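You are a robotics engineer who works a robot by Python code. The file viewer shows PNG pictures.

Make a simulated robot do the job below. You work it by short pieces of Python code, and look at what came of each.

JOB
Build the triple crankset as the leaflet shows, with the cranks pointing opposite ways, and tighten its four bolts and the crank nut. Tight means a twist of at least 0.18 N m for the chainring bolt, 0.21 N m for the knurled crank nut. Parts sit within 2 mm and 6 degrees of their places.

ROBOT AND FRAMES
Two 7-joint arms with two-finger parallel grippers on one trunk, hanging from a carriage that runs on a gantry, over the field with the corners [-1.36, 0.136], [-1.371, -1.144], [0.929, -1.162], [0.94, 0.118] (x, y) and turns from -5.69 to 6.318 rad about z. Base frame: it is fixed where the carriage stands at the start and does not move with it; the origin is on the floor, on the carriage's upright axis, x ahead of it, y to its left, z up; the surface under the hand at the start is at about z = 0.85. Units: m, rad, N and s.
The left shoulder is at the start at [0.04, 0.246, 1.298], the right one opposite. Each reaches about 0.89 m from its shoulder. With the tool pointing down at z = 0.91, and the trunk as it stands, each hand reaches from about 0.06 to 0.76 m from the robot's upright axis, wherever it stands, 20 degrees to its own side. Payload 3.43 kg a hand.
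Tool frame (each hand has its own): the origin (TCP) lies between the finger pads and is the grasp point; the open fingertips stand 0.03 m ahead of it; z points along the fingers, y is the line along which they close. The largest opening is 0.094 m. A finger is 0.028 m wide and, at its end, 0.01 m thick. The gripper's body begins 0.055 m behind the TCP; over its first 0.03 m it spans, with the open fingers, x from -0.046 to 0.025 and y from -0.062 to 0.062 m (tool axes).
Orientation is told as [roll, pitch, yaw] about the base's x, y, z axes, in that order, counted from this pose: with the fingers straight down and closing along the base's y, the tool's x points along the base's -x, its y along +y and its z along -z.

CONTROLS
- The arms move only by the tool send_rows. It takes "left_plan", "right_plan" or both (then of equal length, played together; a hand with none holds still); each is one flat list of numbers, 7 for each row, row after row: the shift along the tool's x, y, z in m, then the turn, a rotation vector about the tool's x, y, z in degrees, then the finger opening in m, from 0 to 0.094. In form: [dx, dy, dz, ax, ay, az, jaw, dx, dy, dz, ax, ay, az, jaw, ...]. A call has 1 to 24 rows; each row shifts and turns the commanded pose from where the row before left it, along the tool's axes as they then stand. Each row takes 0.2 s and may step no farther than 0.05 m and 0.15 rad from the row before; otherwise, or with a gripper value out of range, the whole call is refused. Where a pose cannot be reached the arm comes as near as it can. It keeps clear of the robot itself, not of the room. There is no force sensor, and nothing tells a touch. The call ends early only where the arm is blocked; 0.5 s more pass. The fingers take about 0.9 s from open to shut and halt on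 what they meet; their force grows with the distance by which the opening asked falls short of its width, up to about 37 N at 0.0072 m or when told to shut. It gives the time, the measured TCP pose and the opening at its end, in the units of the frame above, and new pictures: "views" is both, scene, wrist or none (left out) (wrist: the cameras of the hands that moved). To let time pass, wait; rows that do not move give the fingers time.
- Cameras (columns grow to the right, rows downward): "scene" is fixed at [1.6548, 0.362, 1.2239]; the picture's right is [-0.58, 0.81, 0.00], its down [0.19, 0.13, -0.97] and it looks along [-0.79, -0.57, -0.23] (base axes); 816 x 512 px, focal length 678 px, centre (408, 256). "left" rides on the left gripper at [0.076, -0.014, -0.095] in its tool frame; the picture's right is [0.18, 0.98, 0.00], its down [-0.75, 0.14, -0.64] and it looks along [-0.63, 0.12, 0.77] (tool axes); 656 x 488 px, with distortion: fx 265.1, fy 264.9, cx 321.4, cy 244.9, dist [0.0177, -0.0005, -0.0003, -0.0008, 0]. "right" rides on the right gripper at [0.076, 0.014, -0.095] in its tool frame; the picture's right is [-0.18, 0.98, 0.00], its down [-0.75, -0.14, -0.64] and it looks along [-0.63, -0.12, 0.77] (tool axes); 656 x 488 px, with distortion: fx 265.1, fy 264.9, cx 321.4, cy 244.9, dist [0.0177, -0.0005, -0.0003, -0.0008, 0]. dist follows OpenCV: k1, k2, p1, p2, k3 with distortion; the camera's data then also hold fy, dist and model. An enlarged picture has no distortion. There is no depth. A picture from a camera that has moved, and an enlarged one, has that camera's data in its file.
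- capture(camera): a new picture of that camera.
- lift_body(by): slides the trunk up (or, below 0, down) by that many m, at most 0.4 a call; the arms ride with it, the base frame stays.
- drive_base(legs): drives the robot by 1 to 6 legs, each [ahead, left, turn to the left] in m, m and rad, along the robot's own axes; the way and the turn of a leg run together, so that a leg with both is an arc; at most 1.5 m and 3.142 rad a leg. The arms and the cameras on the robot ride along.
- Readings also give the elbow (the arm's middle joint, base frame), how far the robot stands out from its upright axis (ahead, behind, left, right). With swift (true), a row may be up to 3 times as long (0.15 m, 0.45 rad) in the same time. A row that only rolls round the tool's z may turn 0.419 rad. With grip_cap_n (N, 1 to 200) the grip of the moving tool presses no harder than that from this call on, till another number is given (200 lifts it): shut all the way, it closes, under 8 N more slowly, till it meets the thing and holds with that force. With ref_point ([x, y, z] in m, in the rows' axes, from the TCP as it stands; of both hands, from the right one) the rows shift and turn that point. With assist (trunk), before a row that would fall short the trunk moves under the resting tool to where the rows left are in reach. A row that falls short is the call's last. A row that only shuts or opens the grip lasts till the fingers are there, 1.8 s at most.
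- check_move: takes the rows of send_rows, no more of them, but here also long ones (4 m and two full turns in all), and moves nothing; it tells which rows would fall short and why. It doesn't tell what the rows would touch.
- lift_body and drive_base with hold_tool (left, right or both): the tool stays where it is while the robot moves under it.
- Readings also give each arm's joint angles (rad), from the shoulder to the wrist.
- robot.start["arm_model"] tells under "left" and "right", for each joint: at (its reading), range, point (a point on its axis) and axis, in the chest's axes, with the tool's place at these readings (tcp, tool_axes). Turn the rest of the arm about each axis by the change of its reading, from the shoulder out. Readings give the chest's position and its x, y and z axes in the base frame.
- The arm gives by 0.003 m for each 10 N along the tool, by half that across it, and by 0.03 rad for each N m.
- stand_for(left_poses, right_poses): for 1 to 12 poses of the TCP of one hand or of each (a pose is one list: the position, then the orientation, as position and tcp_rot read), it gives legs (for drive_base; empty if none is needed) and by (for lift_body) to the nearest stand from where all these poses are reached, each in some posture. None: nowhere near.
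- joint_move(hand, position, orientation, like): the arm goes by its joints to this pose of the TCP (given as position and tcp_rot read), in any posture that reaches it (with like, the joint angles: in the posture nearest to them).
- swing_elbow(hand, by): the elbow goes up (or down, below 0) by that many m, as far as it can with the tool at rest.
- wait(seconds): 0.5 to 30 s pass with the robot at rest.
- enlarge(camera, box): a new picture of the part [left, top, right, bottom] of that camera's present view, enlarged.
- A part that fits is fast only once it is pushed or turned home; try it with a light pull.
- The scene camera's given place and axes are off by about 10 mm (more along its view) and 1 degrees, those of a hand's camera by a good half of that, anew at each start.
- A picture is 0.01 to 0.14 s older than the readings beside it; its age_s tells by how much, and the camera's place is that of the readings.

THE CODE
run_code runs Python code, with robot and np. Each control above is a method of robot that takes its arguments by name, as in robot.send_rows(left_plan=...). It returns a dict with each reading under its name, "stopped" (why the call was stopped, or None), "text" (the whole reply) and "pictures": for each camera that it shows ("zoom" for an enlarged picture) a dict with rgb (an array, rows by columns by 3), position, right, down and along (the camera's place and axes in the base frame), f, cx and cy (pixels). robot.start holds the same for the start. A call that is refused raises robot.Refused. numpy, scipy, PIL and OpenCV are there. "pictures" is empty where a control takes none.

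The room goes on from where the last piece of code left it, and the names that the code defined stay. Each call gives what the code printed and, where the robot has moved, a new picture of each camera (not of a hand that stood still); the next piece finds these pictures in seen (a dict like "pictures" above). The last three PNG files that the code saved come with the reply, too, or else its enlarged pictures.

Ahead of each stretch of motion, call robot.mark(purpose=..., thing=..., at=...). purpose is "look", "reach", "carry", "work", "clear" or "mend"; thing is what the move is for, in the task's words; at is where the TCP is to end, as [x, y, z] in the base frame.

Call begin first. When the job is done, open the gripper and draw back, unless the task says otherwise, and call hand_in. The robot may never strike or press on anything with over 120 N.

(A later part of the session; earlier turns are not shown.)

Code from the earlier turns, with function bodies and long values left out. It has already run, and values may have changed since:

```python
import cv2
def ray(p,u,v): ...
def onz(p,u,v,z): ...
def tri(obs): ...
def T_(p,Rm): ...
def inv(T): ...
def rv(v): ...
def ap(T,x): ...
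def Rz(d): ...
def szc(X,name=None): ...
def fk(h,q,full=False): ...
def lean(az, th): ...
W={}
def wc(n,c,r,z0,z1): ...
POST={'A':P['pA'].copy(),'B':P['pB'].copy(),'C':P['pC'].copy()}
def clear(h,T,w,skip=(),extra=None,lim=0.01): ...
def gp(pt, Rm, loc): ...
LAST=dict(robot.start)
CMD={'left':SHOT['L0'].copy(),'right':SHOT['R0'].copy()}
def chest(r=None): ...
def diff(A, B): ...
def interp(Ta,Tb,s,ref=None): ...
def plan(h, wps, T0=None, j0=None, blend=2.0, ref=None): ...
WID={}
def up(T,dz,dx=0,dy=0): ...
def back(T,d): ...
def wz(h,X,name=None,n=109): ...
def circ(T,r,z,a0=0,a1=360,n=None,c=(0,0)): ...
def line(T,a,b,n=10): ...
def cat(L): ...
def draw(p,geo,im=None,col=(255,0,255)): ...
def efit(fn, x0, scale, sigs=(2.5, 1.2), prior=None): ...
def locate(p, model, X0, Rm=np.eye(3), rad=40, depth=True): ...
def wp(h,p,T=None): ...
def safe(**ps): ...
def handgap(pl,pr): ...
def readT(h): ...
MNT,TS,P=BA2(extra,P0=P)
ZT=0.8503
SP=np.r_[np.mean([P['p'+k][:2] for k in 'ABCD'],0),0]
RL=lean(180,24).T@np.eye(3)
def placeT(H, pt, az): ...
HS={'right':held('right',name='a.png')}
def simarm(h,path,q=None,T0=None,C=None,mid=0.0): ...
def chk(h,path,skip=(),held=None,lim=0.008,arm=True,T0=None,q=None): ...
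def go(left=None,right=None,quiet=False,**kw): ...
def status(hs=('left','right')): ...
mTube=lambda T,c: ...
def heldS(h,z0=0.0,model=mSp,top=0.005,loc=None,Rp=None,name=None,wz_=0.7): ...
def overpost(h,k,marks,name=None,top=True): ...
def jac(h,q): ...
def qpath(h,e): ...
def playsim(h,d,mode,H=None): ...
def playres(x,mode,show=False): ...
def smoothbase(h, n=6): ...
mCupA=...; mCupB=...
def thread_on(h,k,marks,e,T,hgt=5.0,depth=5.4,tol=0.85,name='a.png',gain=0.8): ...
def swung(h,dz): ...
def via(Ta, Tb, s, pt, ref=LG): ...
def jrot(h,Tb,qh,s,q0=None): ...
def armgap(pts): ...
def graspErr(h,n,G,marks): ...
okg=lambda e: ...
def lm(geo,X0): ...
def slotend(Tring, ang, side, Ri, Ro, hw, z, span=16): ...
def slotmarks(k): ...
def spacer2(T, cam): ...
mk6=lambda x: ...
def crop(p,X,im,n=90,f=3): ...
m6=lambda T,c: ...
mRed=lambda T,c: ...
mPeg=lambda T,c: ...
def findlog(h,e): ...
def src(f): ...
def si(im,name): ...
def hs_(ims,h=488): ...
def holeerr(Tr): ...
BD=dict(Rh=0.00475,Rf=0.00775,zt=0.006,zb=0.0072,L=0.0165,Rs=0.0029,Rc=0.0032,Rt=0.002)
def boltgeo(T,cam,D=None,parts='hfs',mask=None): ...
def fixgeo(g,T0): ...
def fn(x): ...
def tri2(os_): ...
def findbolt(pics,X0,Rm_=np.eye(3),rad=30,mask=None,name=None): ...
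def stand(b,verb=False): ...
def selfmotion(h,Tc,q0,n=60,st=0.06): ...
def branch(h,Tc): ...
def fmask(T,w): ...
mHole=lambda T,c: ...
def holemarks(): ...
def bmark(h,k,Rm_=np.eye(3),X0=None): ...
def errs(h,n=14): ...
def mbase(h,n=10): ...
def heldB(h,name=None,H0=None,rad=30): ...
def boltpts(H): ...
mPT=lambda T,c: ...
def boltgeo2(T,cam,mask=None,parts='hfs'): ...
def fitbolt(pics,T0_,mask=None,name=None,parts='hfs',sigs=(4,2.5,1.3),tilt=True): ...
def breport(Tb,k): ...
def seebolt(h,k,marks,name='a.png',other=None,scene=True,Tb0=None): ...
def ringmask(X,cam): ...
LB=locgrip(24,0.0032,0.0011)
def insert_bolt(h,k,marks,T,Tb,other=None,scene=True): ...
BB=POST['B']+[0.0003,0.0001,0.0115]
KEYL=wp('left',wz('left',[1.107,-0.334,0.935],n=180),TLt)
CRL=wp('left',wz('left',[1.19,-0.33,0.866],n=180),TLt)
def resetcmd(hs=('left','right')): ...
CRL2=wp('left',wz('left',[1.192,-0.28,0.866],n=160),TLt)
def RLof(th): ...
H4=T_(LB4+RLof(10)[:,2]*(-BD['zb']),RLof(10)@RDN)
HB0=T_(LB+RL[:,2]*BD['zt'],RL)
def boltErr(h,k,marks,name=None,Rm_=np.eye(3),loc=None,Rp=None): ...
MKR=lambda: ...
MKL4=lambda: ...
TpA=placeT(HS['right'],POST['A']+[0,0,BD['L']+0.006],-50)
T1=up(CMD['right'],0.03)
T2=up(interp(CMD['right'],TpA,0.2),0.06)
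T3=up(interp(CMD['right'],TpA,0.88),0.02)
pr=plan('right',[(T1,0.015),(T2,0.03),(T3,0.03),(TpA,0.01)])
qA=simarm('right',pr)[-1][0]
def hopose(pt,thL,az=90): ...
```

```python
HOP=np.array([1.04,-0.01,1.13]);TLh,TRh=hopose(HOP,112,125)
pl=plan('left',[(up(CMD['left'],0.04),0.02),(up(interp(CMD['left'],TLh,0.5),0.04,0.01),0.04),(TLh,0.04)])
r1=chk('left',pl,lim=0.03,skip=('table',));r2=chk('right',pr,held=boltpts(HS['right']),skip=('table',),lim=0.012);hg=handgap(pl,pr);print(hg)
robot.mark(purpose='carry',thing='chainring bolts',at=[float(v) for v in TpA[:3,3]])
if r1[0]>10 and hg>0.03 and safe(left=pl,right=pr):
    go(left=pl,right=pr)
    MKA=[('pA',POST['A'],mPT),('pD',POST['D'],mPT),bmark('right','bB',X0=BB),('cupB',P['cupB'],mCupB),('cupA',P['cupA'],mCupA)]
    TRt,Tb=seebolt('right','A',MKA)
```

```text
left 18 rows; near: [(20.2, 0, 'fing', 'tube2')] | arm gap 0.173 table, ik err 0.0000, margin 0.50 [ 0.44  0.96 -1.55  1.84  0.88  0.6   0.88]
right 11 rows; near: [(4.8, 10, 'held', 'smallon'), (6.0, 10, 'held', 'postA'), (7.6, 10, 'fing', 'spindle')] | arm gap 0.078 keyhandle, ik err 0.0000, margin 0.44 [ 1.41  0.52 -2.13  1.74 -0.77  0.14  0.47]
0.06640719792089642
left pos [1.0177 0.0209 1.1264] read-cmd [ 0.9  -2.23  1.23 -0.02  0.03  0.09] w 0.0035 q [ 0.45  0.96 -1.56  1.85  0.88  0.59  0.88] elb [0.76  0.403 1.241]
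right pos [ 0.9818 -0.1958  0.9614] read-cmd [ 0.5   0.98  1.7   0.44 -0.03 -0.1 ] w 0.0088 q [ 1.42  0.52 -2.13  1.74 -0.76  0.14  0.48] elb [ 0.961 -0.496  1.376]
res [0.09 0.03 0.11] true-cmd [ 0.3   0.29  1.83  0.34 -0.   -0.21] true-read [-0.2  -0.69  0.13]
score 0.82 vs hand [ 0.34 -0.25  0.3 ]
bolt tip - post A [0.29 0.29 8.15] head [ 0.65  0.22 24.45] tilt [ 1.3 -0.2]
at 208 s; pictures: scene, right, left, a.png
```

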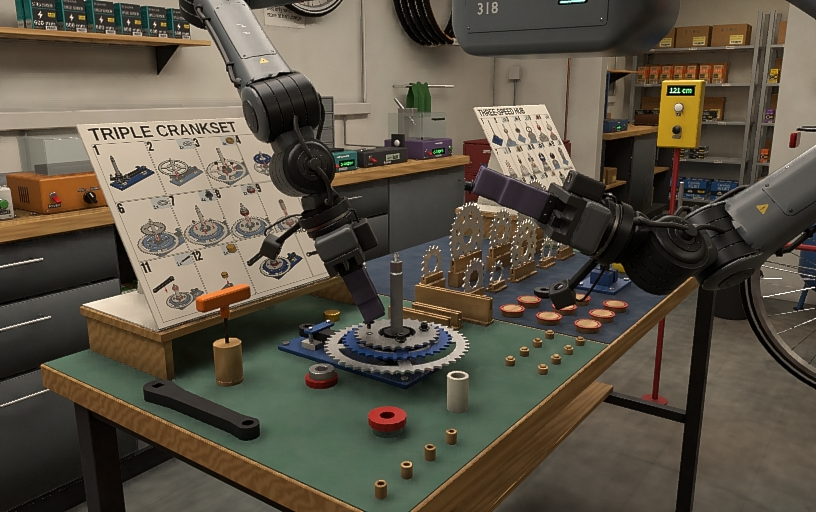

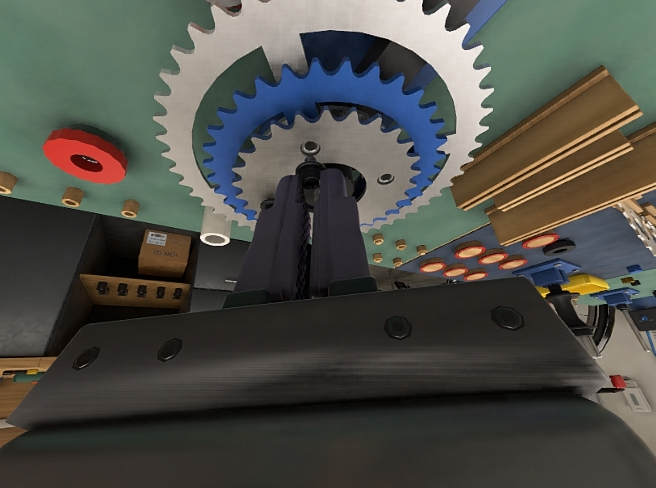

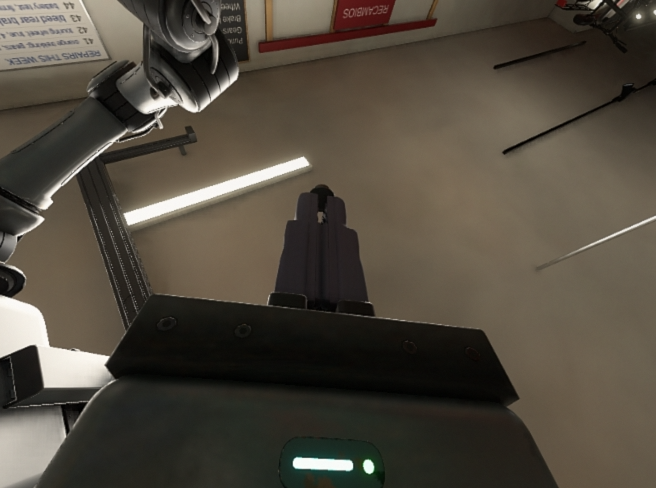

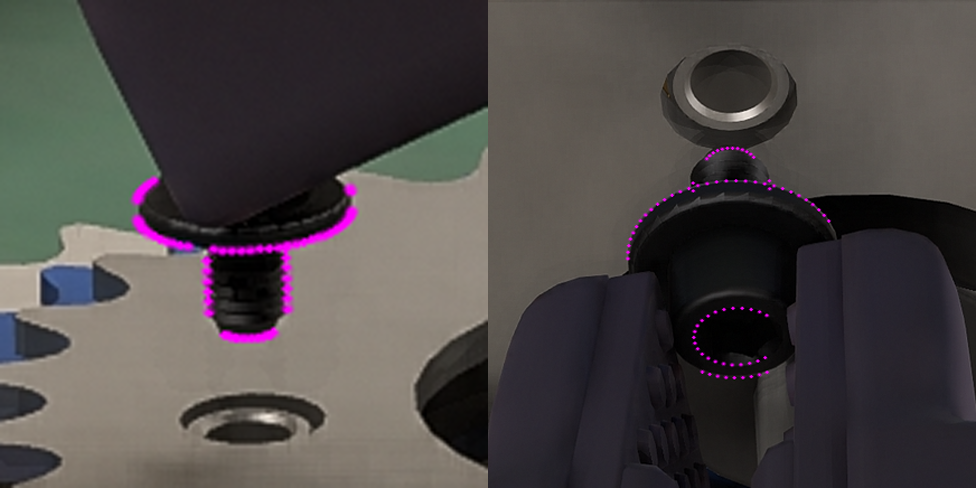

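```python
TRt,Tb,e_=insert_bolt('right','A',MKA,TRt,Tb)
if np.hypot(*e_[:2])<1.25 and e_[2]<0.001:
    pass
if np.hypot(*e_[:2])<0.00125 and e_[2]<0.0012:
    T1=up(CMD['right'],-0.0035-0.4*(e_[2]+0.0005),-e_[0]*0.3,-e_[1]*0.3)
    go(right=plan('right',[(T1,0.0015)],blend=1),quiet=True)
    TRt,Tb=seebolt('right','A',MKA[1:],name='b.png');print('by hand pose',((ap(TRt@HS['right'],[0,0,-BD['L']])-POST['A'])*1000).round(2))
```

```text
res [0.32 0.28 0.11] true-cmd [ 0.4   0.15 -0.47  0.39  0.13 -0.01] true-read [ 0.92 -0.01  0.53]
score 0.70 vs hand [-0.27  0.23 -0.17]
bolt tip - post A [ 0.29  0.61 -1.13] head [ 0.42  0.32 15.16] tilt [ 0.4 -1. ]
by hand pose [ 0.29  0.18 -0.96]
res [0.07 0.07] true-cmd [-0.04  0.46  0.14  0.37  0.19 -0.24] true-read [ 0.33 -0.2  -0.06]
score 0.65 vs hand [ 0.28 -0.4   0.06]
bolt tip - post A [-0.27  0.1  -3.6 ] head [ 0.42 -0.05 12.69] tilt [ 2.4 -0.5]
by hand pose [-0.27  0.43 -3.66]
at 211 s; pictures: scene, right, a.png, b.png
```

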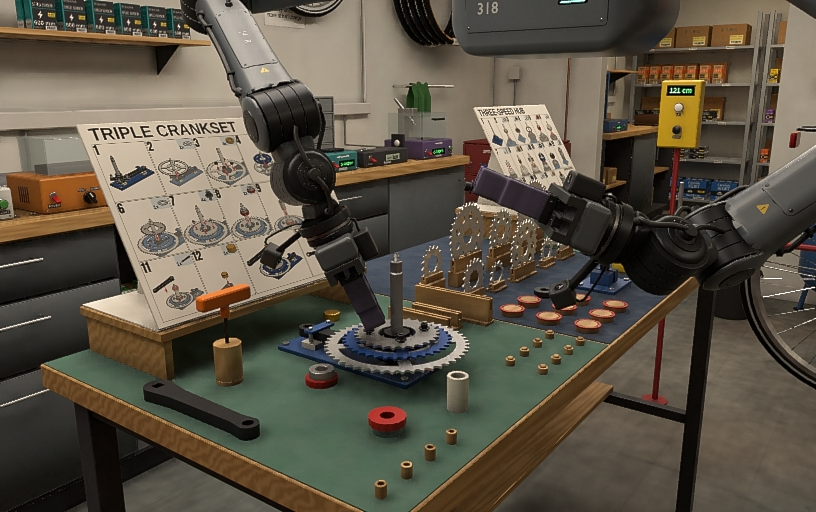

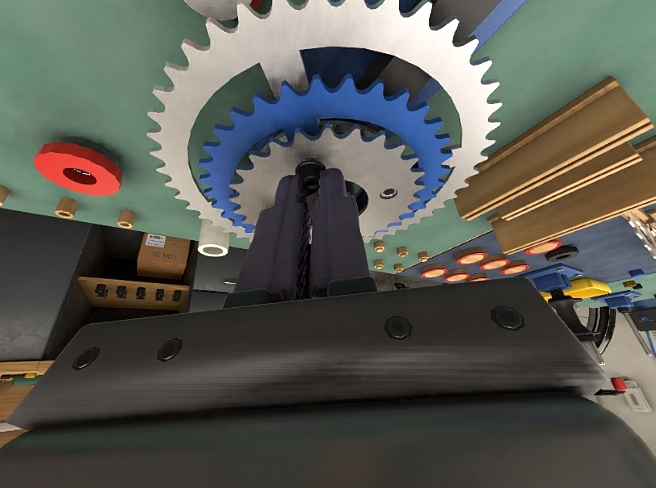

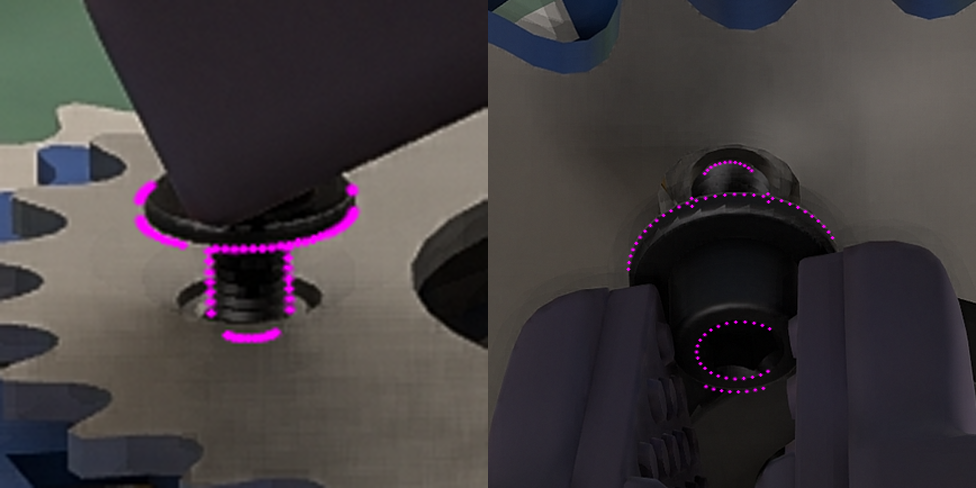

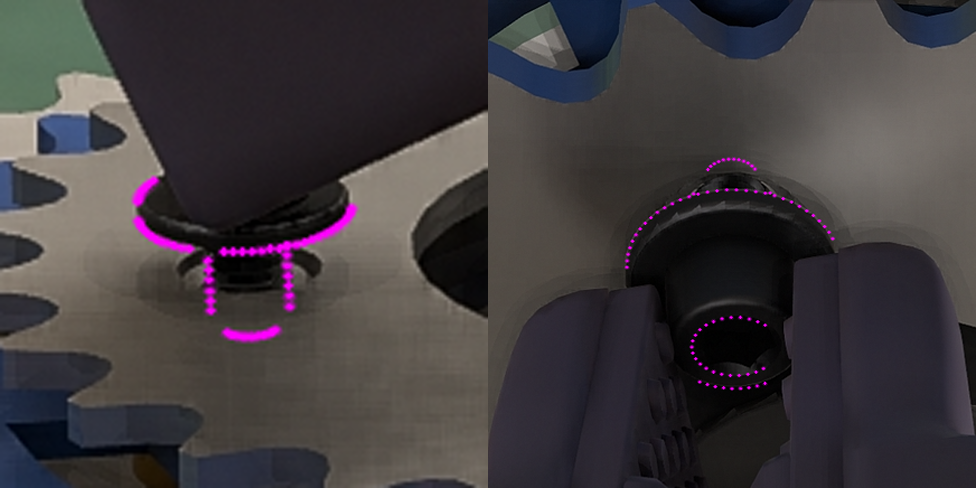

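```python
TLr=readT('left');Tb0=TLr@H4
sH=szc(Tb0[:3,3]);lH=wp('left',wz('left',Tb0[:3,3]),TLr)
mL=fmask(TLr,0.004)
m_=fixgeo(boltgeo(Tb0,sH['position'],mask=mL),Tb0);uv,X,sc_=locate(sH,m_,Tb0[:3,3],Tb0[:3,:3],rad=30,depth=False);print((X-Tb0[:3,3])*1000,sc_)
Tb4,sc_=fitbolt([sH],T_(X,Tb0[:3,:3]),mL,'a.png',tilt=False,sigs=(1.5,));print(diff(Tb0,Tb4),sc_)
Tb4=T_(X,Tb0[:3,:3])
def takepose(Tb):
    d=Tb[:3,2];xin=np.array([0,0,1.])-d*d[2];xin/=np.linalg.norm(xin);return T_(Tb[:3,3],np.stack([xin,np.cross(d,xin),d],1))@inv(HB0)
TRh=takepose(Tb4);dB=Tb4[:3,2];Tpre=T_(TRh[:3,3]+dB*0.018,TRh[:3,:3])
T1=up(back(CMD['right'],0.012),0.006);Tv=up(interp(T1,Tpre,0.3),0.04,0.035,-0.02)
wc('boltA',POST['A'][:2],0.0078,0.058,0.0705)
pr=plan('right',[(T1,0.012),(Tv,0.035),(T_(TRh[:3,3]+dB*0.045,TRh[:3,:3]),0.042),(Tpre,0.02)],j0=0.02)
print(chk('right',pr,lim=0.02),handgap([(TLr,0.004)],pr),safe(right=pr))
```

```text
[-0.4681  0.4402  0.5073] 0.7637090662877123
[-2.06 -0.52  0.25  0.    0.    0.  ] 0.7771422275602102
right 15 rows; near: [(-2.3, 0, 'fing', 'boltA'), (8.0, 0, 'fing', 'smallon'), (8.1, 0, 'fing', 'spindle'), (9.4, 0, 'fing', 'postA'), (12.6, 0, 'fing', 'thread'), (16.0, 0, 'fing', 'blueon'), (17.0, 0, 'fing', 'hub')] | arm gap 0.093 leaflet, ik err 0.0000, margin 0.43 [ 1.07  0.27 -1.6   1.01 -0.62  1.45  0.54]
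(-2.3, np.float64(0.09287248923456115), np.float64(4.5142625120380824e-08)) 0.02117713361528102 True
at 211 s; pictures: scene, a.png
```

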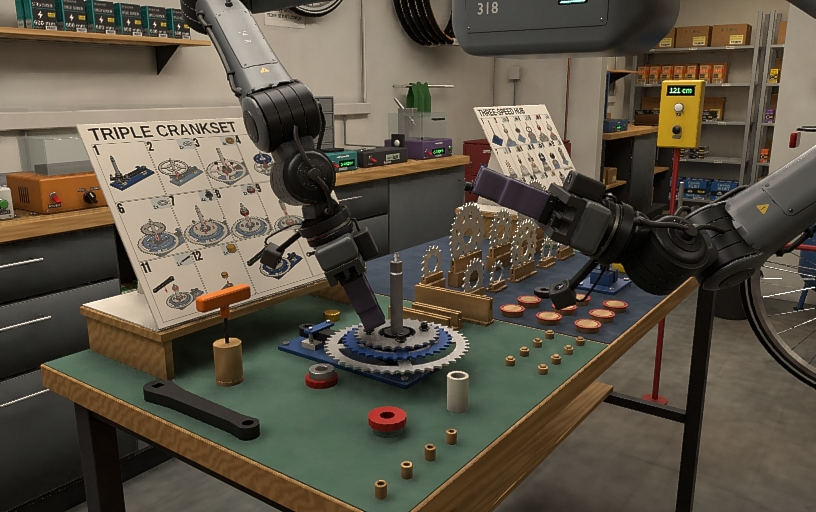

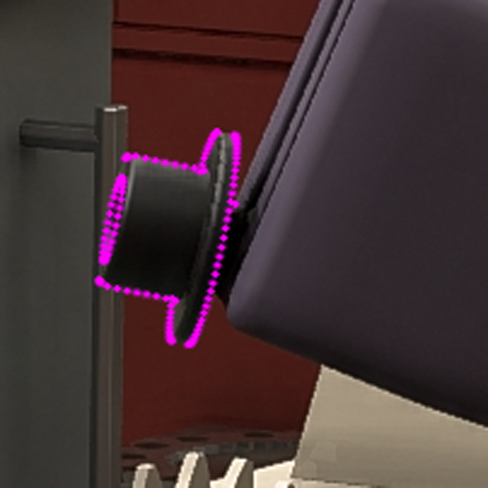

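```python
robot.mark(purpose='clear',thing='chainring bolt',at=[float(v) for v in T1[:3,3]])
go(right=[(CMD['right'].copy(),0.02)]*3,quiet=True);WID['right']=0
robot.mark(purpose='reach',thing='chainring bolt',at=[float(v) for v in TRh[:3,3]])
go(right=pr)
def seeho(name='a.png'):
    T=readT('right');T=up(T,0.0002,0.0003,0)
    s_=szc(Tb4[:3,3]);r_=wp('right',wz('right',Tb4[:3,3]),T);mR=fmask(T,LAST['right_width']);mk_=lambda X,c:mR(X,c)&mL(X,c)
    m_=fixgeo(boltgeo(Tb4,r_['position'],mask=mk_),Tb4);uv,X,sc_=locate(r_,m_,Tb4[:3,3],Tb4[:3,:3],rad=50,depth=True)
    # fingers in the scene picture
    def fing(Tt,cam):
        c=ap(inv(Tt),cam);sg=np.sign(c[1]);y=sg*(LAST['right_width']/2+0.0035)
        return cat([line(Tt,[-0.011,y,0.03],[0.011,y,0.03],20),line(Tt,[0.014,y,0.027],[0.014,y,0.005],15),line(Tt,[-0.014,y,0.027],[-0.014,y,0.005],15)])
    Hb=inv(T)@T_(X,Tb4[:3,:3]);print('bolt by right camera, off (inward, side, up)',(RL.T@(Hb[:3,3]-HB0[:3,3])*1000).round(2),'score %.2f'%sc_,'vs world',((X-Tb4[:3,3])*1000).round(2))
    si(hs_([draw(s_,fing(T,s_['position']))[106:406,208:608],draw(r_,m_(T_(X,Tb4[:3,:3])))]),name);return T,X,r_
TRt,X,r_=seeho()
X0=POST['A']+[0,0,0.008];si(szc(X0)['rgb'],'b.png')
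```

```text
right pos [ 1.0648 -0.0478  1.1397] read-cmd [-1.67  0.76  0.64  0.27 -0.08 -0.1 ] w 0.0196 q [ 1.07  0.28 -1.58  1.03 -0.62  1.44  0.54] elb [ 0.954 -0.413  1.275]
bolt by right camera, off (inward, side, up) [ -0.72  -0.86 -17.85] score 0.75 vs world [-0.42  1.1   0.31]
at 215 s; pictures: scene, right, a.png, b.png
```

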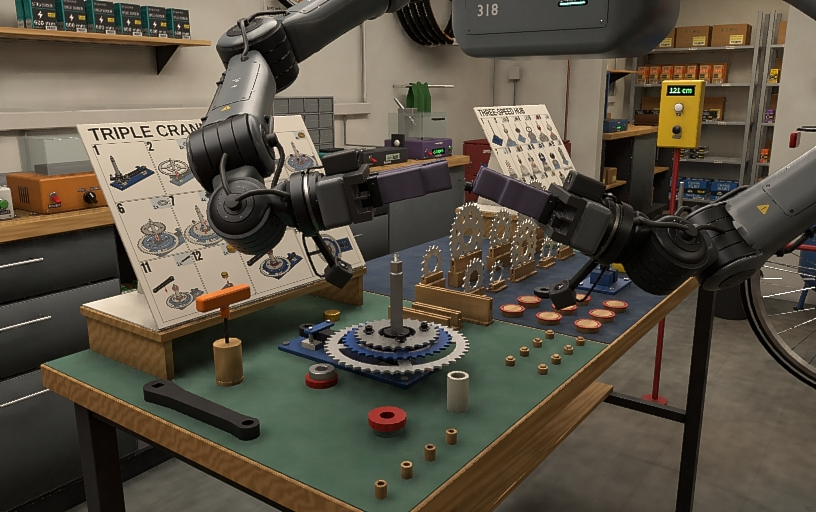

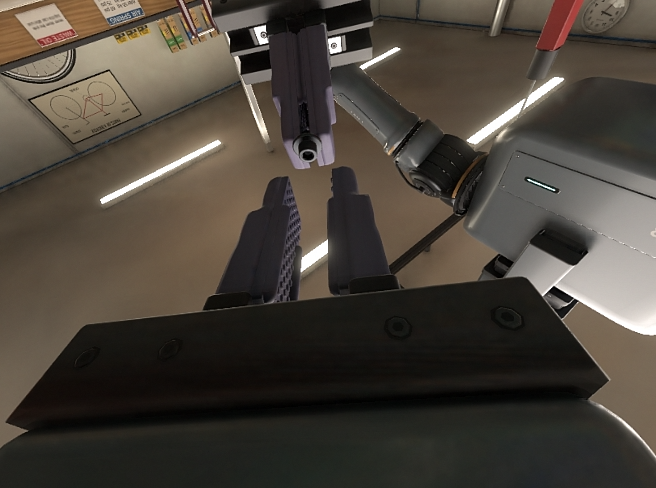

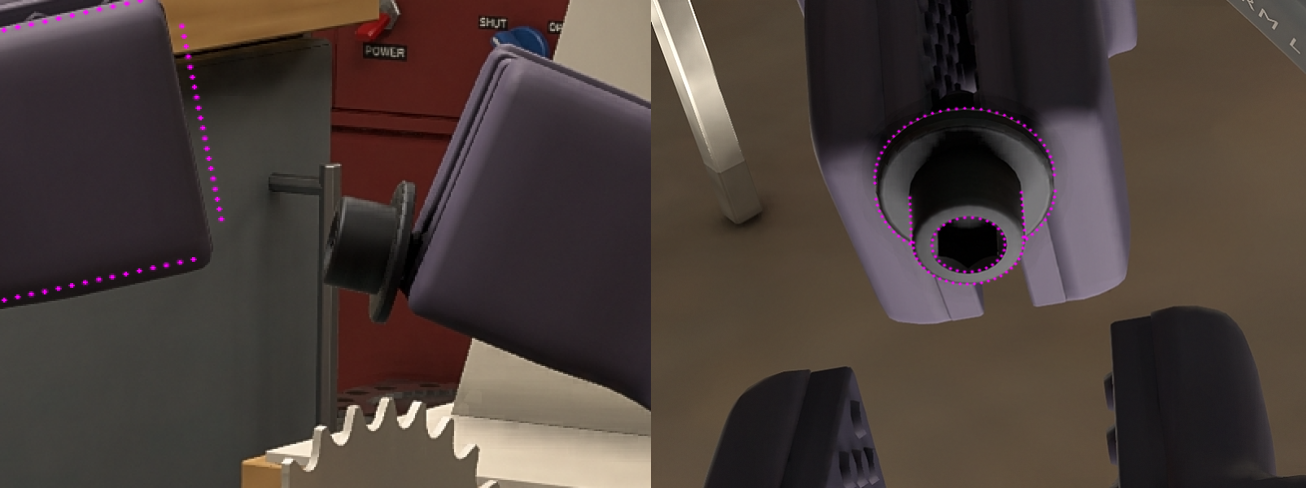

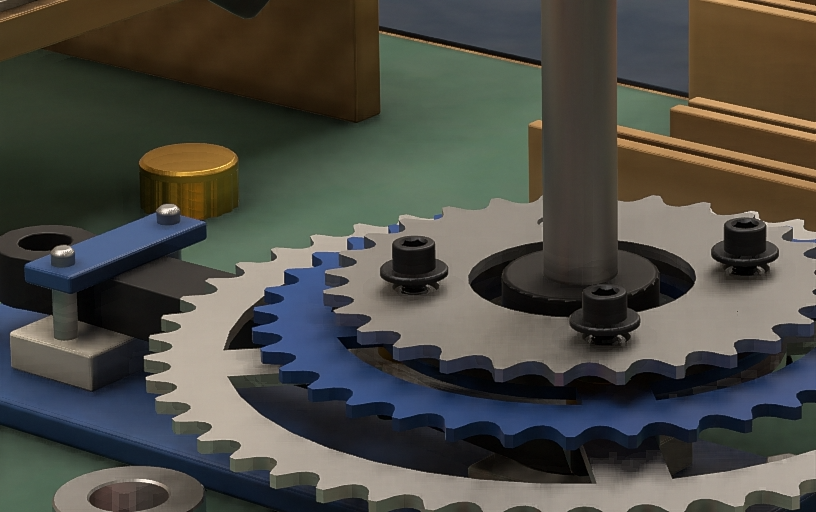

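```python
Tb4r=T_(X,Tb4[:3,:3]);TRh=takepose(Tb4r)
CMD['right']=T_(0.55*TRt[:3,3]+0.45*CMD['right'][:3,3],CMD['right'][:3,:3])
Tg=T_(TRh[:3,3]+dB*0.0003,TRh[:3,:3])
go(right=plan('right',[(T_(Tg[:3,3]+dB*0.004,Tg[:3,:3]),0.006),(Tg,0.003)],blend=1))
TRt,X,r_=seeho()
```

```text
right pos [ 1.0576 -0.0345  1.1347] read-cmd [ 0.76 -1.01 -1.17  0.2  -0.03 -0.25] w 0.0196 q [ 1.05  0.26 -1.57  1.03 -0.61  1.41  0.54] elb [ 0.952 -0.403  1.268]
bolt by right camera, off (inward, side, up) [-0.04  0.26 -0.04] score 0.75 vs world [ 0.68 -0.2  -0.58]
at 217 s; pictures: scene, right, a.png
```

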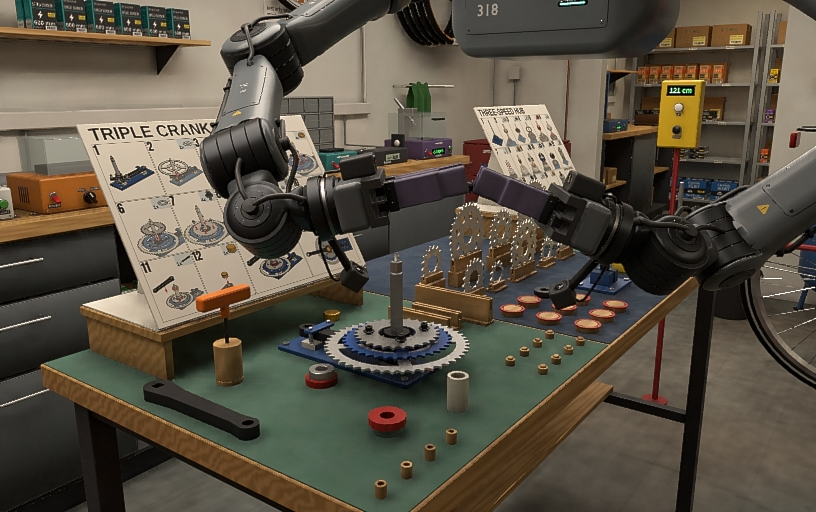

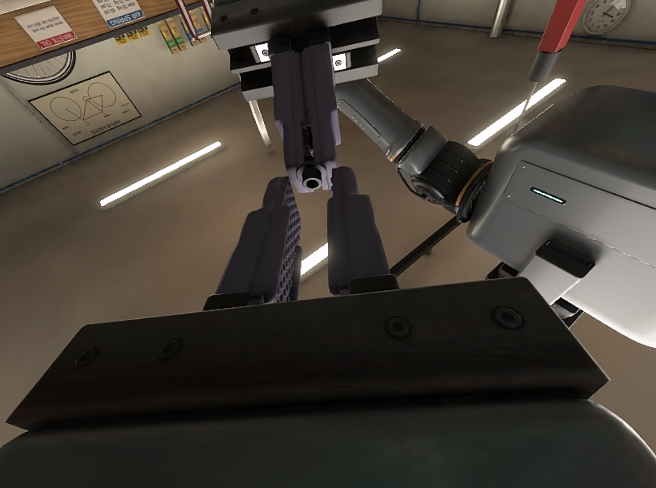

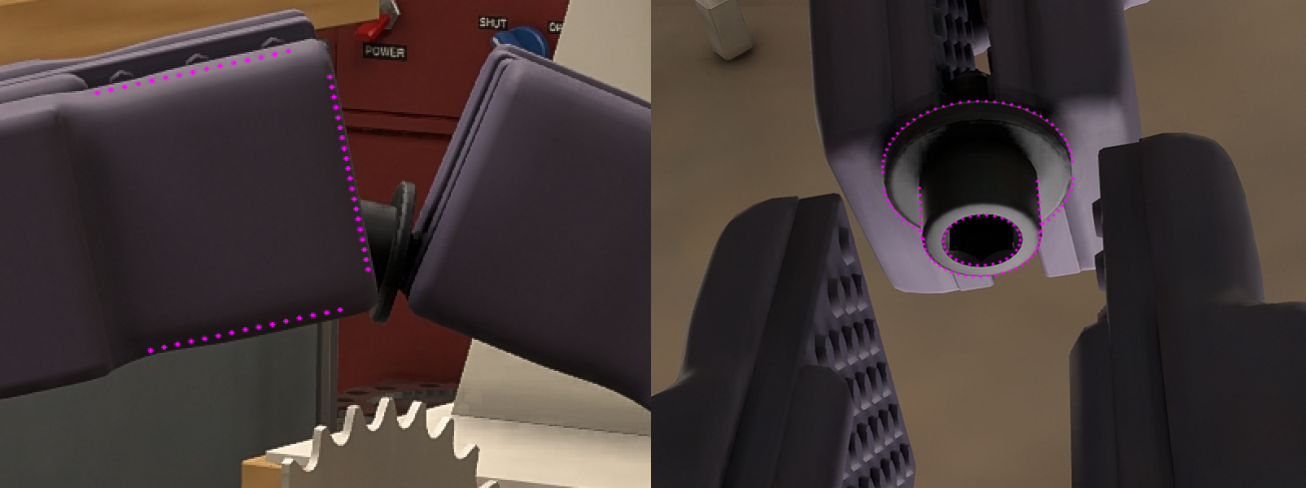

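```python
go(right=[(CMD['right'].copy(),0.0)],grip_cap_n=16)
TRt,X,r_=seeho()
```

```text
right pos [ 1.0575 -0.0345  1.1347] read-cmd [ 0.43 -0.52 -1.02  0.22 -0.02 -0.11] w 0.0086 q [ 1.05  0.26 -1.57  1.03 -0.61  1.41  0.54] elb [ 0.951 -0.405  1.267]
bolt by right camera, off (inward, side, up) [-0.11 -0.04  0.24] score 0.84 vs world [ 0.71  0.19 -0.42]
at 218 s; pictures: scene, right, a.png
```

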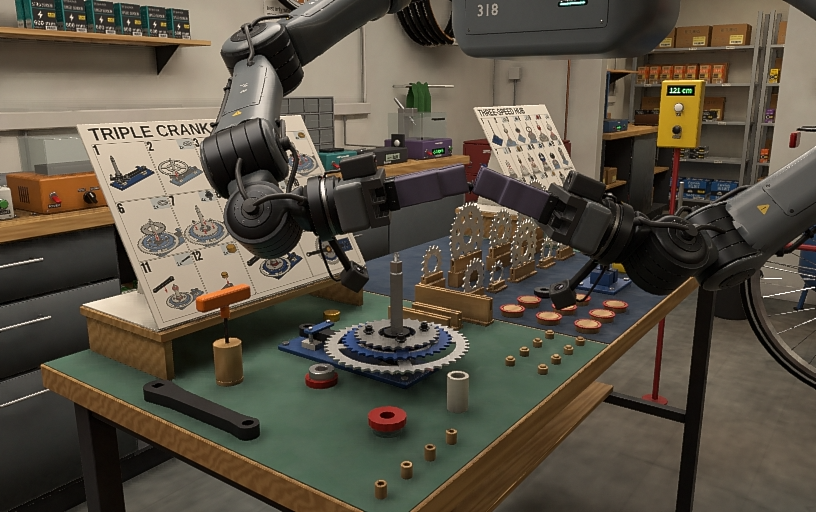

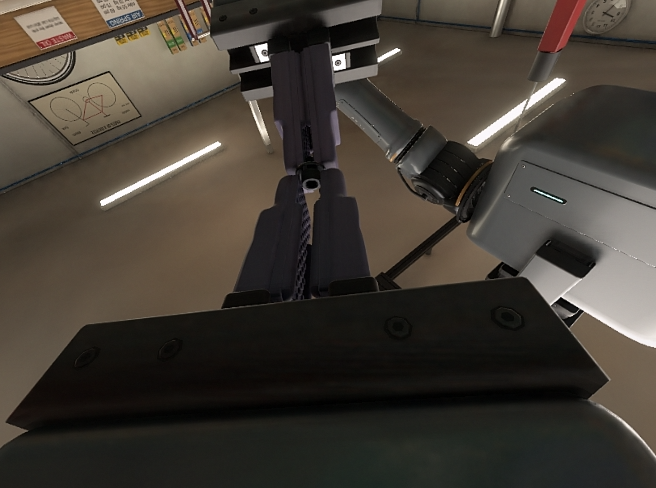

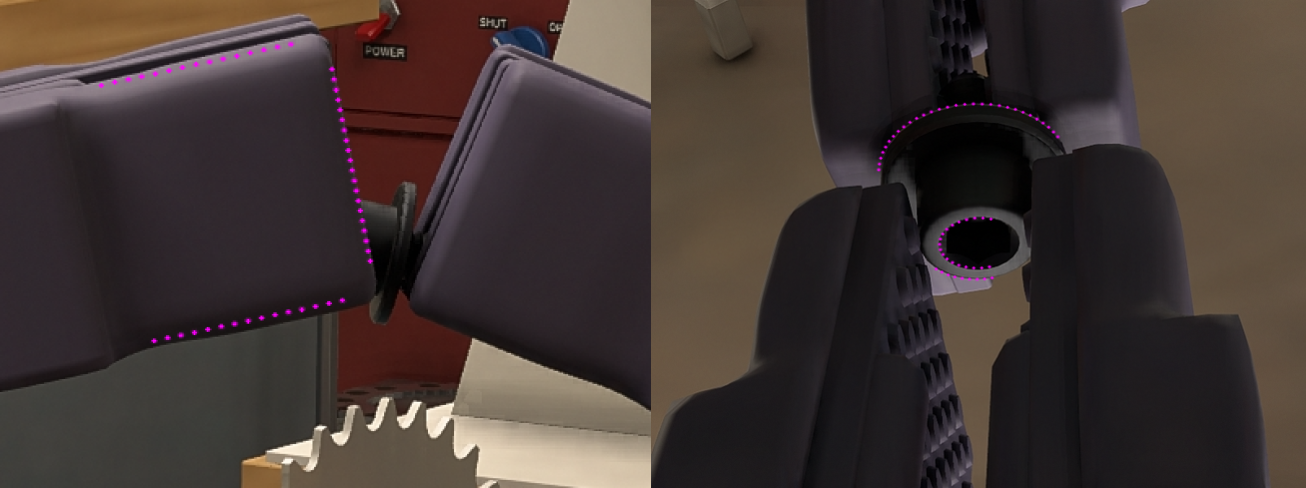

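```python
KEYS=szc([1.107,-0.334,0.955]);KEYS2=szc([1.107,-0.334,0.89])
si(KEYS['rgb'],'a.png');si(KEYS2['rgb'],'b.png');si(cv2.resize(KEYL['rgb'],None,fx=1.5,fy=1.5,interpolation=cv2.INTER_CUBIC),'c.png')
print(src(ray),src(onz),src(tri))
```

```text
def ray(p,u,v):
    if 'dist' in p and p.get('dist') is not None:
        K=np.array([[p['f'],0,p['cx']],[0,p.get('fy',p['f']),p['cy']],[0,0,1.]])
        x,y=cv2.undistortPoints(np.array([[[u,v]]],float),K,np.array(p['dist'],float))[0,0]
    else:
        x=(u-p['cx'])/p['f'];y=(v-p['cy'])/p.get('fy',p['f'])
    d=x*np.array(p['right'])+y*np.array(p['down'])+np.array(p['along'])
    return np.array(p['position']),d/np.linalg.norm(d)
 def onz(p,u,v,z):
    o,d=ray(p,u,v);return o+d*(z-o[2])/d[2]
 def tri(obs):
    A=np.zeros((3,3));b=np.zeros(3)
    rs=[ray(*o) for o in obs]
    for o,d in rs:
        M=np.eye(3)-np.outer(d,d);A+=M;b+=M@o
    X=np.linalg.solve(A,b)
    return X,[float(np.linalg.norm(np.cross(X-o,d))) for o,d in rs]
at 218 s; pictures: a.png, b.png, c.png
```

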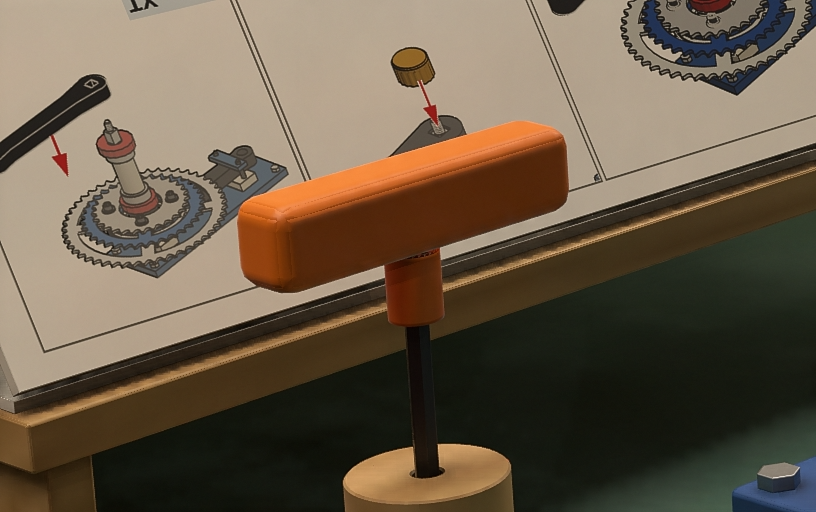

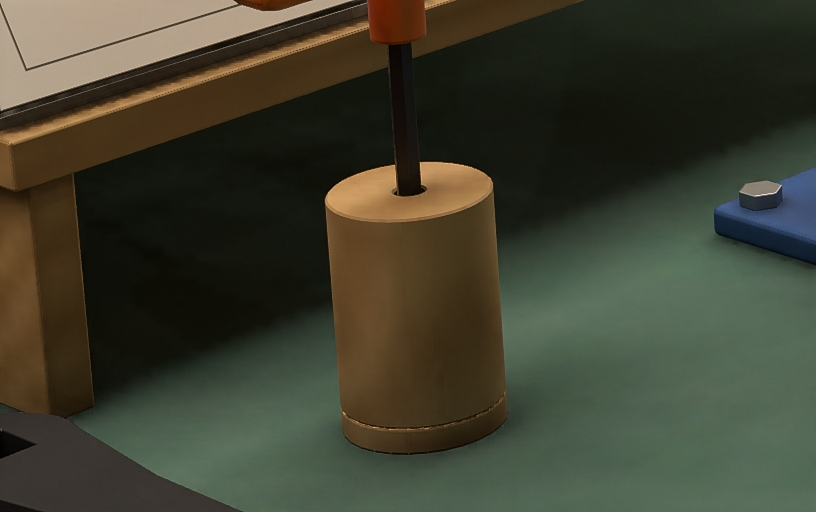

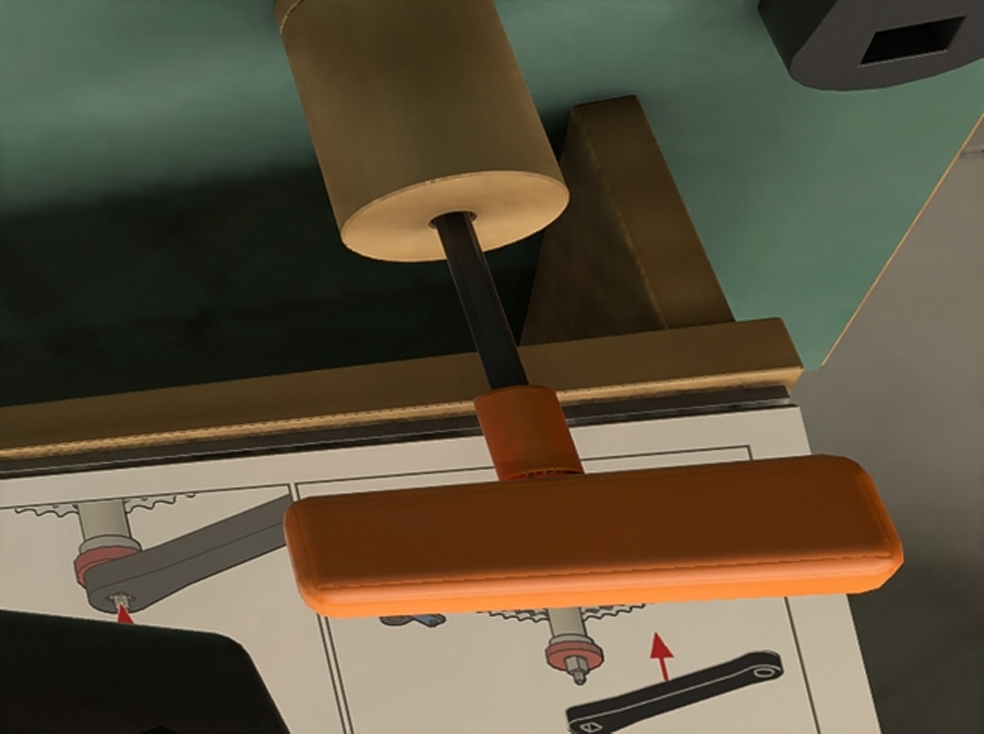

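```python
from scipy.spatial import ConvexHull
KD=dict(a=0.040,b=0.008,c=0.010,r=0.003,Rc=0.006,hc=0.015)
_sp=np.array([[np.cos(t)*np.cos(u),np.sin(t)*np.cos(u),np.sin(u)] for t in np.linspace(0,2*np.pi,16,endpoint=False) for u in np.linspace(-np.pi/2,np.pi/2,9)])
def hullgeo(X,cam,n=140):
    c=X.mean(0);z=(c-cam)/np.linalg.norm(c-cam);x=np.cross(z,[0.1,0.2,1]);x/=np.linalg.norm(x);y=np.cross(z,x);D_=X-cam;uv=np.stack([D_@x,D_@y],1)/(D_@z)[:,None]
    V=X[ConvexHull(uv).vertices];U=uv[ConvexHull(uv).vertices];V2=np.roll(V,-1,0);l=np.linalg.norm(np.roll(U,-1,0)-U,axis=1);cs=np.r_[0,np.cumsum(l)];s_=(np.arange(n)+.5)/n*cs[-1];i=np.searchsorted(cs,s_)-1;t=((s_-cs[i])/l[i])[:,None]
    Tn=V2[i]-V[i];return V[i]+Tn*t,Tn/np.linalg.norm(Tn,axis=1,keepdims=True)
def handlepts(D):
    cs=np.array([[i*(D['a']-D['r']),j*(D['b']-D['r']),k*(D['c']-D['r'])] for i in(-1,1) for j in(-1,1) for k in(-1,1)]);return (cs[:,None]+_sp[None]*D['r']).reshape(-1,3)
def keygeo(T,cam,D=None,z1=-0.06,handle=True):
    D=D or KD;c=ap(inv(T),cam);az=np.degrees(np.arctan2(c[1],c[0]));Ls=[hullgeo(ap(T,handlepts(D)),cam)] if handle else []
    zb=-D['c']-D['hc'];Ls.append(circ(T,D['Rc'],zb,az-80,az+80,n=14))
    for s_ in(-90,90):
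        d=np.array([np.cos(np.radians(az+s_)),np.sin(np.radians(az+s_)),0]);Ls.append(line(T,d*D['Rc']+[0,0,zb+0.001],d*D['Rc']+[0,0,zb+0.010],12))
        w=max(0.00289*np.cos(np.radians(az+s_-D.get('ph',0)-60*k)) for k in range(6));Ls.append(line(T,d*w+[0,0,zb-0.003],d*w+[0,0,z1],24))
    return cat(Ls)
mHold=lambda T,c:cat([circ(T,0.0177,0,n=60),circ(T,0.0038,0,np.degrees(np.arctan2(*(c-T[:3,3])[[1,0]]))-110,np.degrees(np.arctan2(*(c-T[:3,3])[[1,0]]))+110,n=20)])
X0=np.array([1.107,-0.334,ZT+0.055]);rs=[]
for p in(KEYS2,KEYL,CRL,CRL2):
    uv,X,sc_=locate(p,mHold,X0,rad=20,depth=False);d=X-p['position'];rs.append((p['position'],d/np.linalg.norm(d)));print(((X-X0)*1000).round(1),round(sc_,2))
KH=tri2(rs);print('holder top',KH.round(4),KH[2]-ZT)
TK0=T_(KH+[0,0,0.062],Rz(0));kk=list(KD)
def fn(x):
    D=dict(zip(kk,x[6:]));T=T_(TK0[:3,3]+x[:3],rv(x[3:6]));return [(p,keygeo(T,p['position'],D,z1=-0.055)) for p in(KEYS,KEYL)]
x_=np.r_[np.zeros(6),[KD[k] for k in kk]]
for rep in range(2):x_,sc_=efit(fn,x_,[3e-4]*3+[0.01]*3+[3e-4]*6,sigs=(5,3,1.5) if rep==0 else (2,1.2))
TK=T_(TK0[:3,3]+x_[:3],rv(x_[3:6]));print(TK[:3,3].round(4),TK[2,3]-ZT,np.degrees(x_[3:6]).round(2),dict(zip(kk,(x_[6:]*1000).round(2))),sc_)
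si(hs_([draw(p,g) for p,g in fn(x_)]),'a.png')
```

```text
[-0.4  0.7 -0.2] 0.85
[-0.5  0.7 -0.6] 0.89
[-0.5  0.7 -0.6] 0.89
[-0.2  0.5 -0.6] 0.84
holder top [ 1.1066 -0.3334  0.9048] 0.05446411319093669
[ 1.1066 -0.3336  0.9672] 0.11688657328887897 [ 0.8   0.14 -0.3 ] {'a': np.float64(39.35), 'b': np.float64(8.86), 'c': np.float64(9.67), 'r': np.float64(3.94), 'Rc': np.float64(5.6), 'hc': np.float64(16.32)} 1.6194254918927673
at 218 s; pictures: a.png
```

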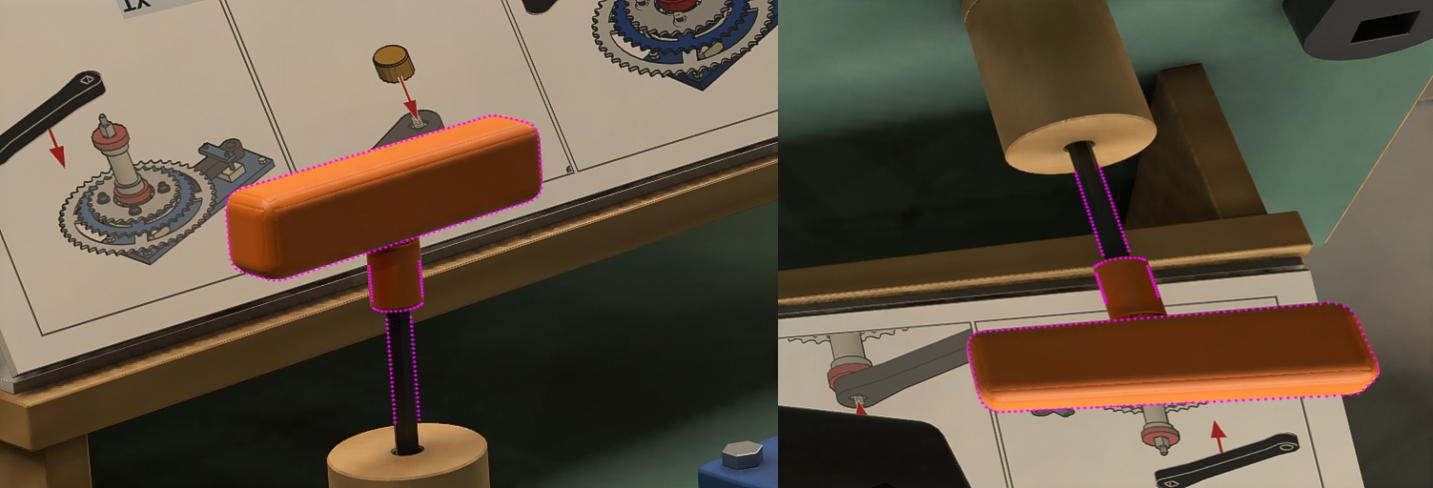

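```python
KD.update(dict(zip(kk,x_[6:])))
HS['right']=T_(HB0[:3,3]+RL@[-0.0001,0,0.0002],RL);WID.update(right=0.009,left=0)
TpD=placeT(HS['right'],POST['D']+[0,0,BD['L']+0.006],-130)
TWL=gp([SP[0]+0.14*np.cos(np.radians(100)),SP[1]+0.14*np.sin(np.radians(100)),0.97],lean(100,35),[0,0,0.03])
Tl1=T_(CMD['left'][:3,3]-dB*0.02,CMD['left'][:3,:3]);Tl2=up(interp(Tl1,TWL,0.5),0.02,0,0.03)
pl=plan('left',[(Tl1,0.012),(Tl2,0.04,0.07),(TWL,0.04)],j0=0.016)
Tr1=T_(CMD['right'][:3,3]+dB*0.015,CMD['right'][:3,:3]);V2=up(TpD,0.09,-0.02,-0.022);V1=up(interp(Tr1,V2,0.55),0.025,0,-0.02);V3=up(TpD,0.025,-0.004,-0.004)
pr=plan('right',[(Tr1,0.012),(V1,0.042),(V2,0.042),(V3,0.03),(TpD,0.012)])
r1=chk('left',pl,lim=0.03);r2=chk('right',pr,held=boltpts(HS['right']),lim=0.02);print([round(handgap(pl[i:i+1] or pl[-1:],pr[i:i+1] or pr[-1:]),3) for i in range(0,len(pr),2)],safe(left=pl,right=pr))
```

```text
left 14 rows; near: [] | arm gap 0.182 table, ik err 0.0000, margin 0.31 [ 0.96  0.96 -1.72  2.17 -0.56 -0.37  0.96]
right 21 rows; near: [(4.8, 20, 'held', 'smallon'), (6.0, 20, 'held', 'postD'), (6.8, 20, 'fing', 'spindle'), (11.3, 20, 'fing', 'thread'), (12.8, 20, 'held', 'blueon'), (15.8, 20, 'fing', 'smallon'), (17.0, 20, 'fing', 'postD')] | arm gap -0.013 leaflet, ik err 0.0000, margin 0.10 [ 0.66  0.84 -1.46  2.15 -0.74 -0.85  1.42]
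[np.float64(0.012), np.float64(0.046), np.float64(0.075), np.float64(0.103), np.float64(0.128), np.float64(0.139), np.float64(0.147), np.float64(0.152), np.float64(0.138), np.float64(0.129), np.float64(0.122)] True
at 218 s; pictures: scene
```

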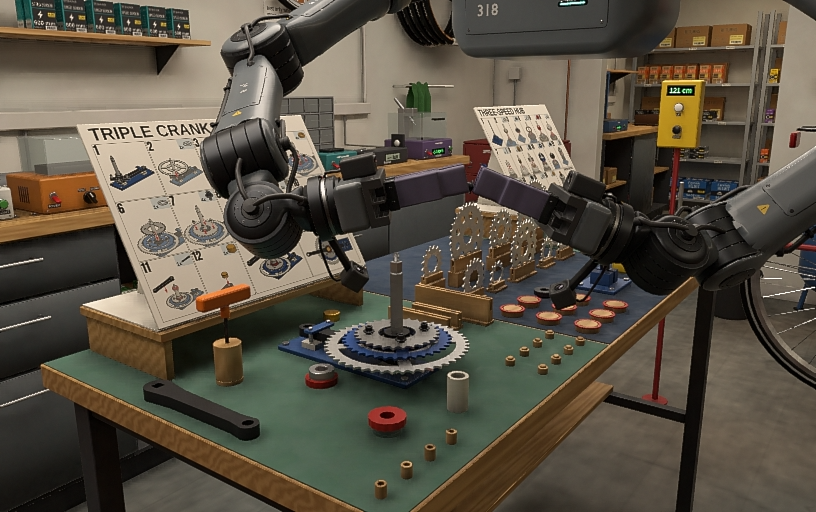

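```python
o=simarm('right',pr)
for x in o[::3]:print(x[0].round(2),x[3][3].round(3),round(x[2],2),'%.3f %s'%armgap(x[3]))
for dz in(0.04,0.07,0.10):
    q=swung('right',dz);o=simarm('right',pr,q);print(dz,q.round(2),'min gap %.3f'%min(armgap(x[3]) for x in o)[0],'m %.2f'%min(x[2] for x in o),o[-1][0].round(2),o[-1][3][3].round(3))
for m,q in sorted(branch('right',inv(chest())@TpD),key=lambda t:t[1][0])[::4]:
    pts=ap(chest(),fk('right',q,True)[1]);print(round(m,2),q.round(2),pts[3].round(3),'%.3f %s'%armgap(pts))
```

```text
[ 1.06  0.27 -1.57  1.04 -0.62  1.41  0.54] [ 0.952 -0.407  1.269] 0.6 0.092 leaflet
[ 0.96  0.51 -1.39  1.37 -0.7   1.05  0.64] [ 0.917 -0.486  1.259] 0.77 0.025 leaflet
[ 0.81  0.81 -1.24  1.83 -0.66  0.54  0.9 ] [ 0.85  -0.574  1.266] 0.69 0.015 leaflet
[ 0.76  1.02 -1.22  2.16 -0.67  0.08  1.13] [ 0.807 -0.622  1.296] 0.35 0.053 leaflet
[ 0.76  1.05 -1.28  2.36 -0.8  -0.42  1.4 ] [ 0.8   -0.626  1.299] 0.15 0.061 leaflet
[ 0.78  0.9  -1.39  2.38 -1.07 -0.82  1.77] [ 0.828 -0.595  1.271] 0.14 0.027 leaflet
[ 0.67  0.85 -1.45  2.19 -0.79 -0.85  1.47] [ 0.816 -0.582  1.243] 0.33 -0.007 leaflet
0.04 [ 1.22 -0.1  -2.08  0.55 -1.46  2.01 -0.45] min gap -0.062 m 0.00 [ 0.11  0.69 -0.79  2.14 -0.97 -0.97  1.13] [ 0.71  -0.546  1.162]
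0.07 [ 1.22 -0.1  -2.08  0.55 -1.46  2.01 -0.45] min gap -0.062 m 0.00 [ 0.11  0.69 -0.79  2.14 -0.97 -0.97  1.13] [ 0.71  -0.546  1.162]
0.1 [ 1.22 -0.1  -2.08  0.55 -1.46  2.01 -0.45] min gap -0.062 m 0.00 [ 0.11  0.69 -0.79  2.14 -0.97 -0.97  1.13] [ 0.71  -0.546  1.162]
0.14 [-0.52 -0.26 -0.01  2.16 -0.62 -1.36 -0.4 ] [ 0.523 -0.259  1.135] 0.069 cogs
0.19 [-0.49 -0.21  0.01  2.15 -0.83 -1.35 -0.17] [ 0.533 -0.275  1.126] 0.061 cogs
0.26 [-0.44 -0.14  0.    2.13 -1.02 -1.32  0.08] [ 0.545 -0.299  1.117] 0.052 cogs
0.32 [-0.39 -0.03 -0.05  2.12 -1.15 -1.28  0.33] [ 0.561 -0.336  1.108] 0.043 cogs
0.27 [-0.32  0.13 -0.15  2.12 -1.2  -1.22  0.56] [ 0.582 -0.387  1.105] 0.039 cogs
0.29 [-0.24  0.31 -0.3   2.12 -1.17 -1.14  0.75] [ 0.611 -0.441  1.11 ] 0.047 cogs
0.36 [-0.14  0.47 -0.47  2.12 -1.11 -1.07  0.91] [ 0.646 -0.489  1.125] 0.018 leaflet
0.38 [-0.    0.61 -0.65  2.13 -1.03 -1.    1.05] [ 0.684 -0.527  1.145] -0.020 leaflet
0.38 [ 0.16  0.72 -0.86  2.14 -0.95 -0.95  1.17] [ 0.722 -0.553  1.169] -0.056 leaflet
0.37 [ 0.34  0.79 -1.08  2.14 -0.87 -0.91  1.27] [ 0.758 -0.569  1.195] -0.053 leaflet
0.36 [ 0.52  0.83 -1.3   2.15 -0.79 -0.87  1.36] [ 0.792 -0.577  1.22 ] -0.029 leaflet
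0.36 [ 0.72  0.84 -1.53  2.15 -0.72 -0.84  1.44] [ 0.824 -0.579  1.246] -0.006 leaflet
0.35 [ 0.96  0.81 -1.81  2.16 -0.62 -0.8   1.55] [ 0.863 -0.573  1.281] 0.024 leaflet
0.35 [ 1.14  0.76 -2.03  2.16 -0.53 -0.77  1.64] [ 0.895 -0.56   1.311] 0.052 leaflet
0.33 [ 1.31  0.67 -2.24  2.17 -0.43 -0.75  1.74] [ 0.926 -0.538  1.343] 0.083 leaflet
0.13 [ 1.46  0.54 -2.43  2.17 -0.31 -0.73  1.85] [ 0.956 -0.505  1.377] 0.099 thread
at 218 s; pictures: none, as the robot has not moved
```

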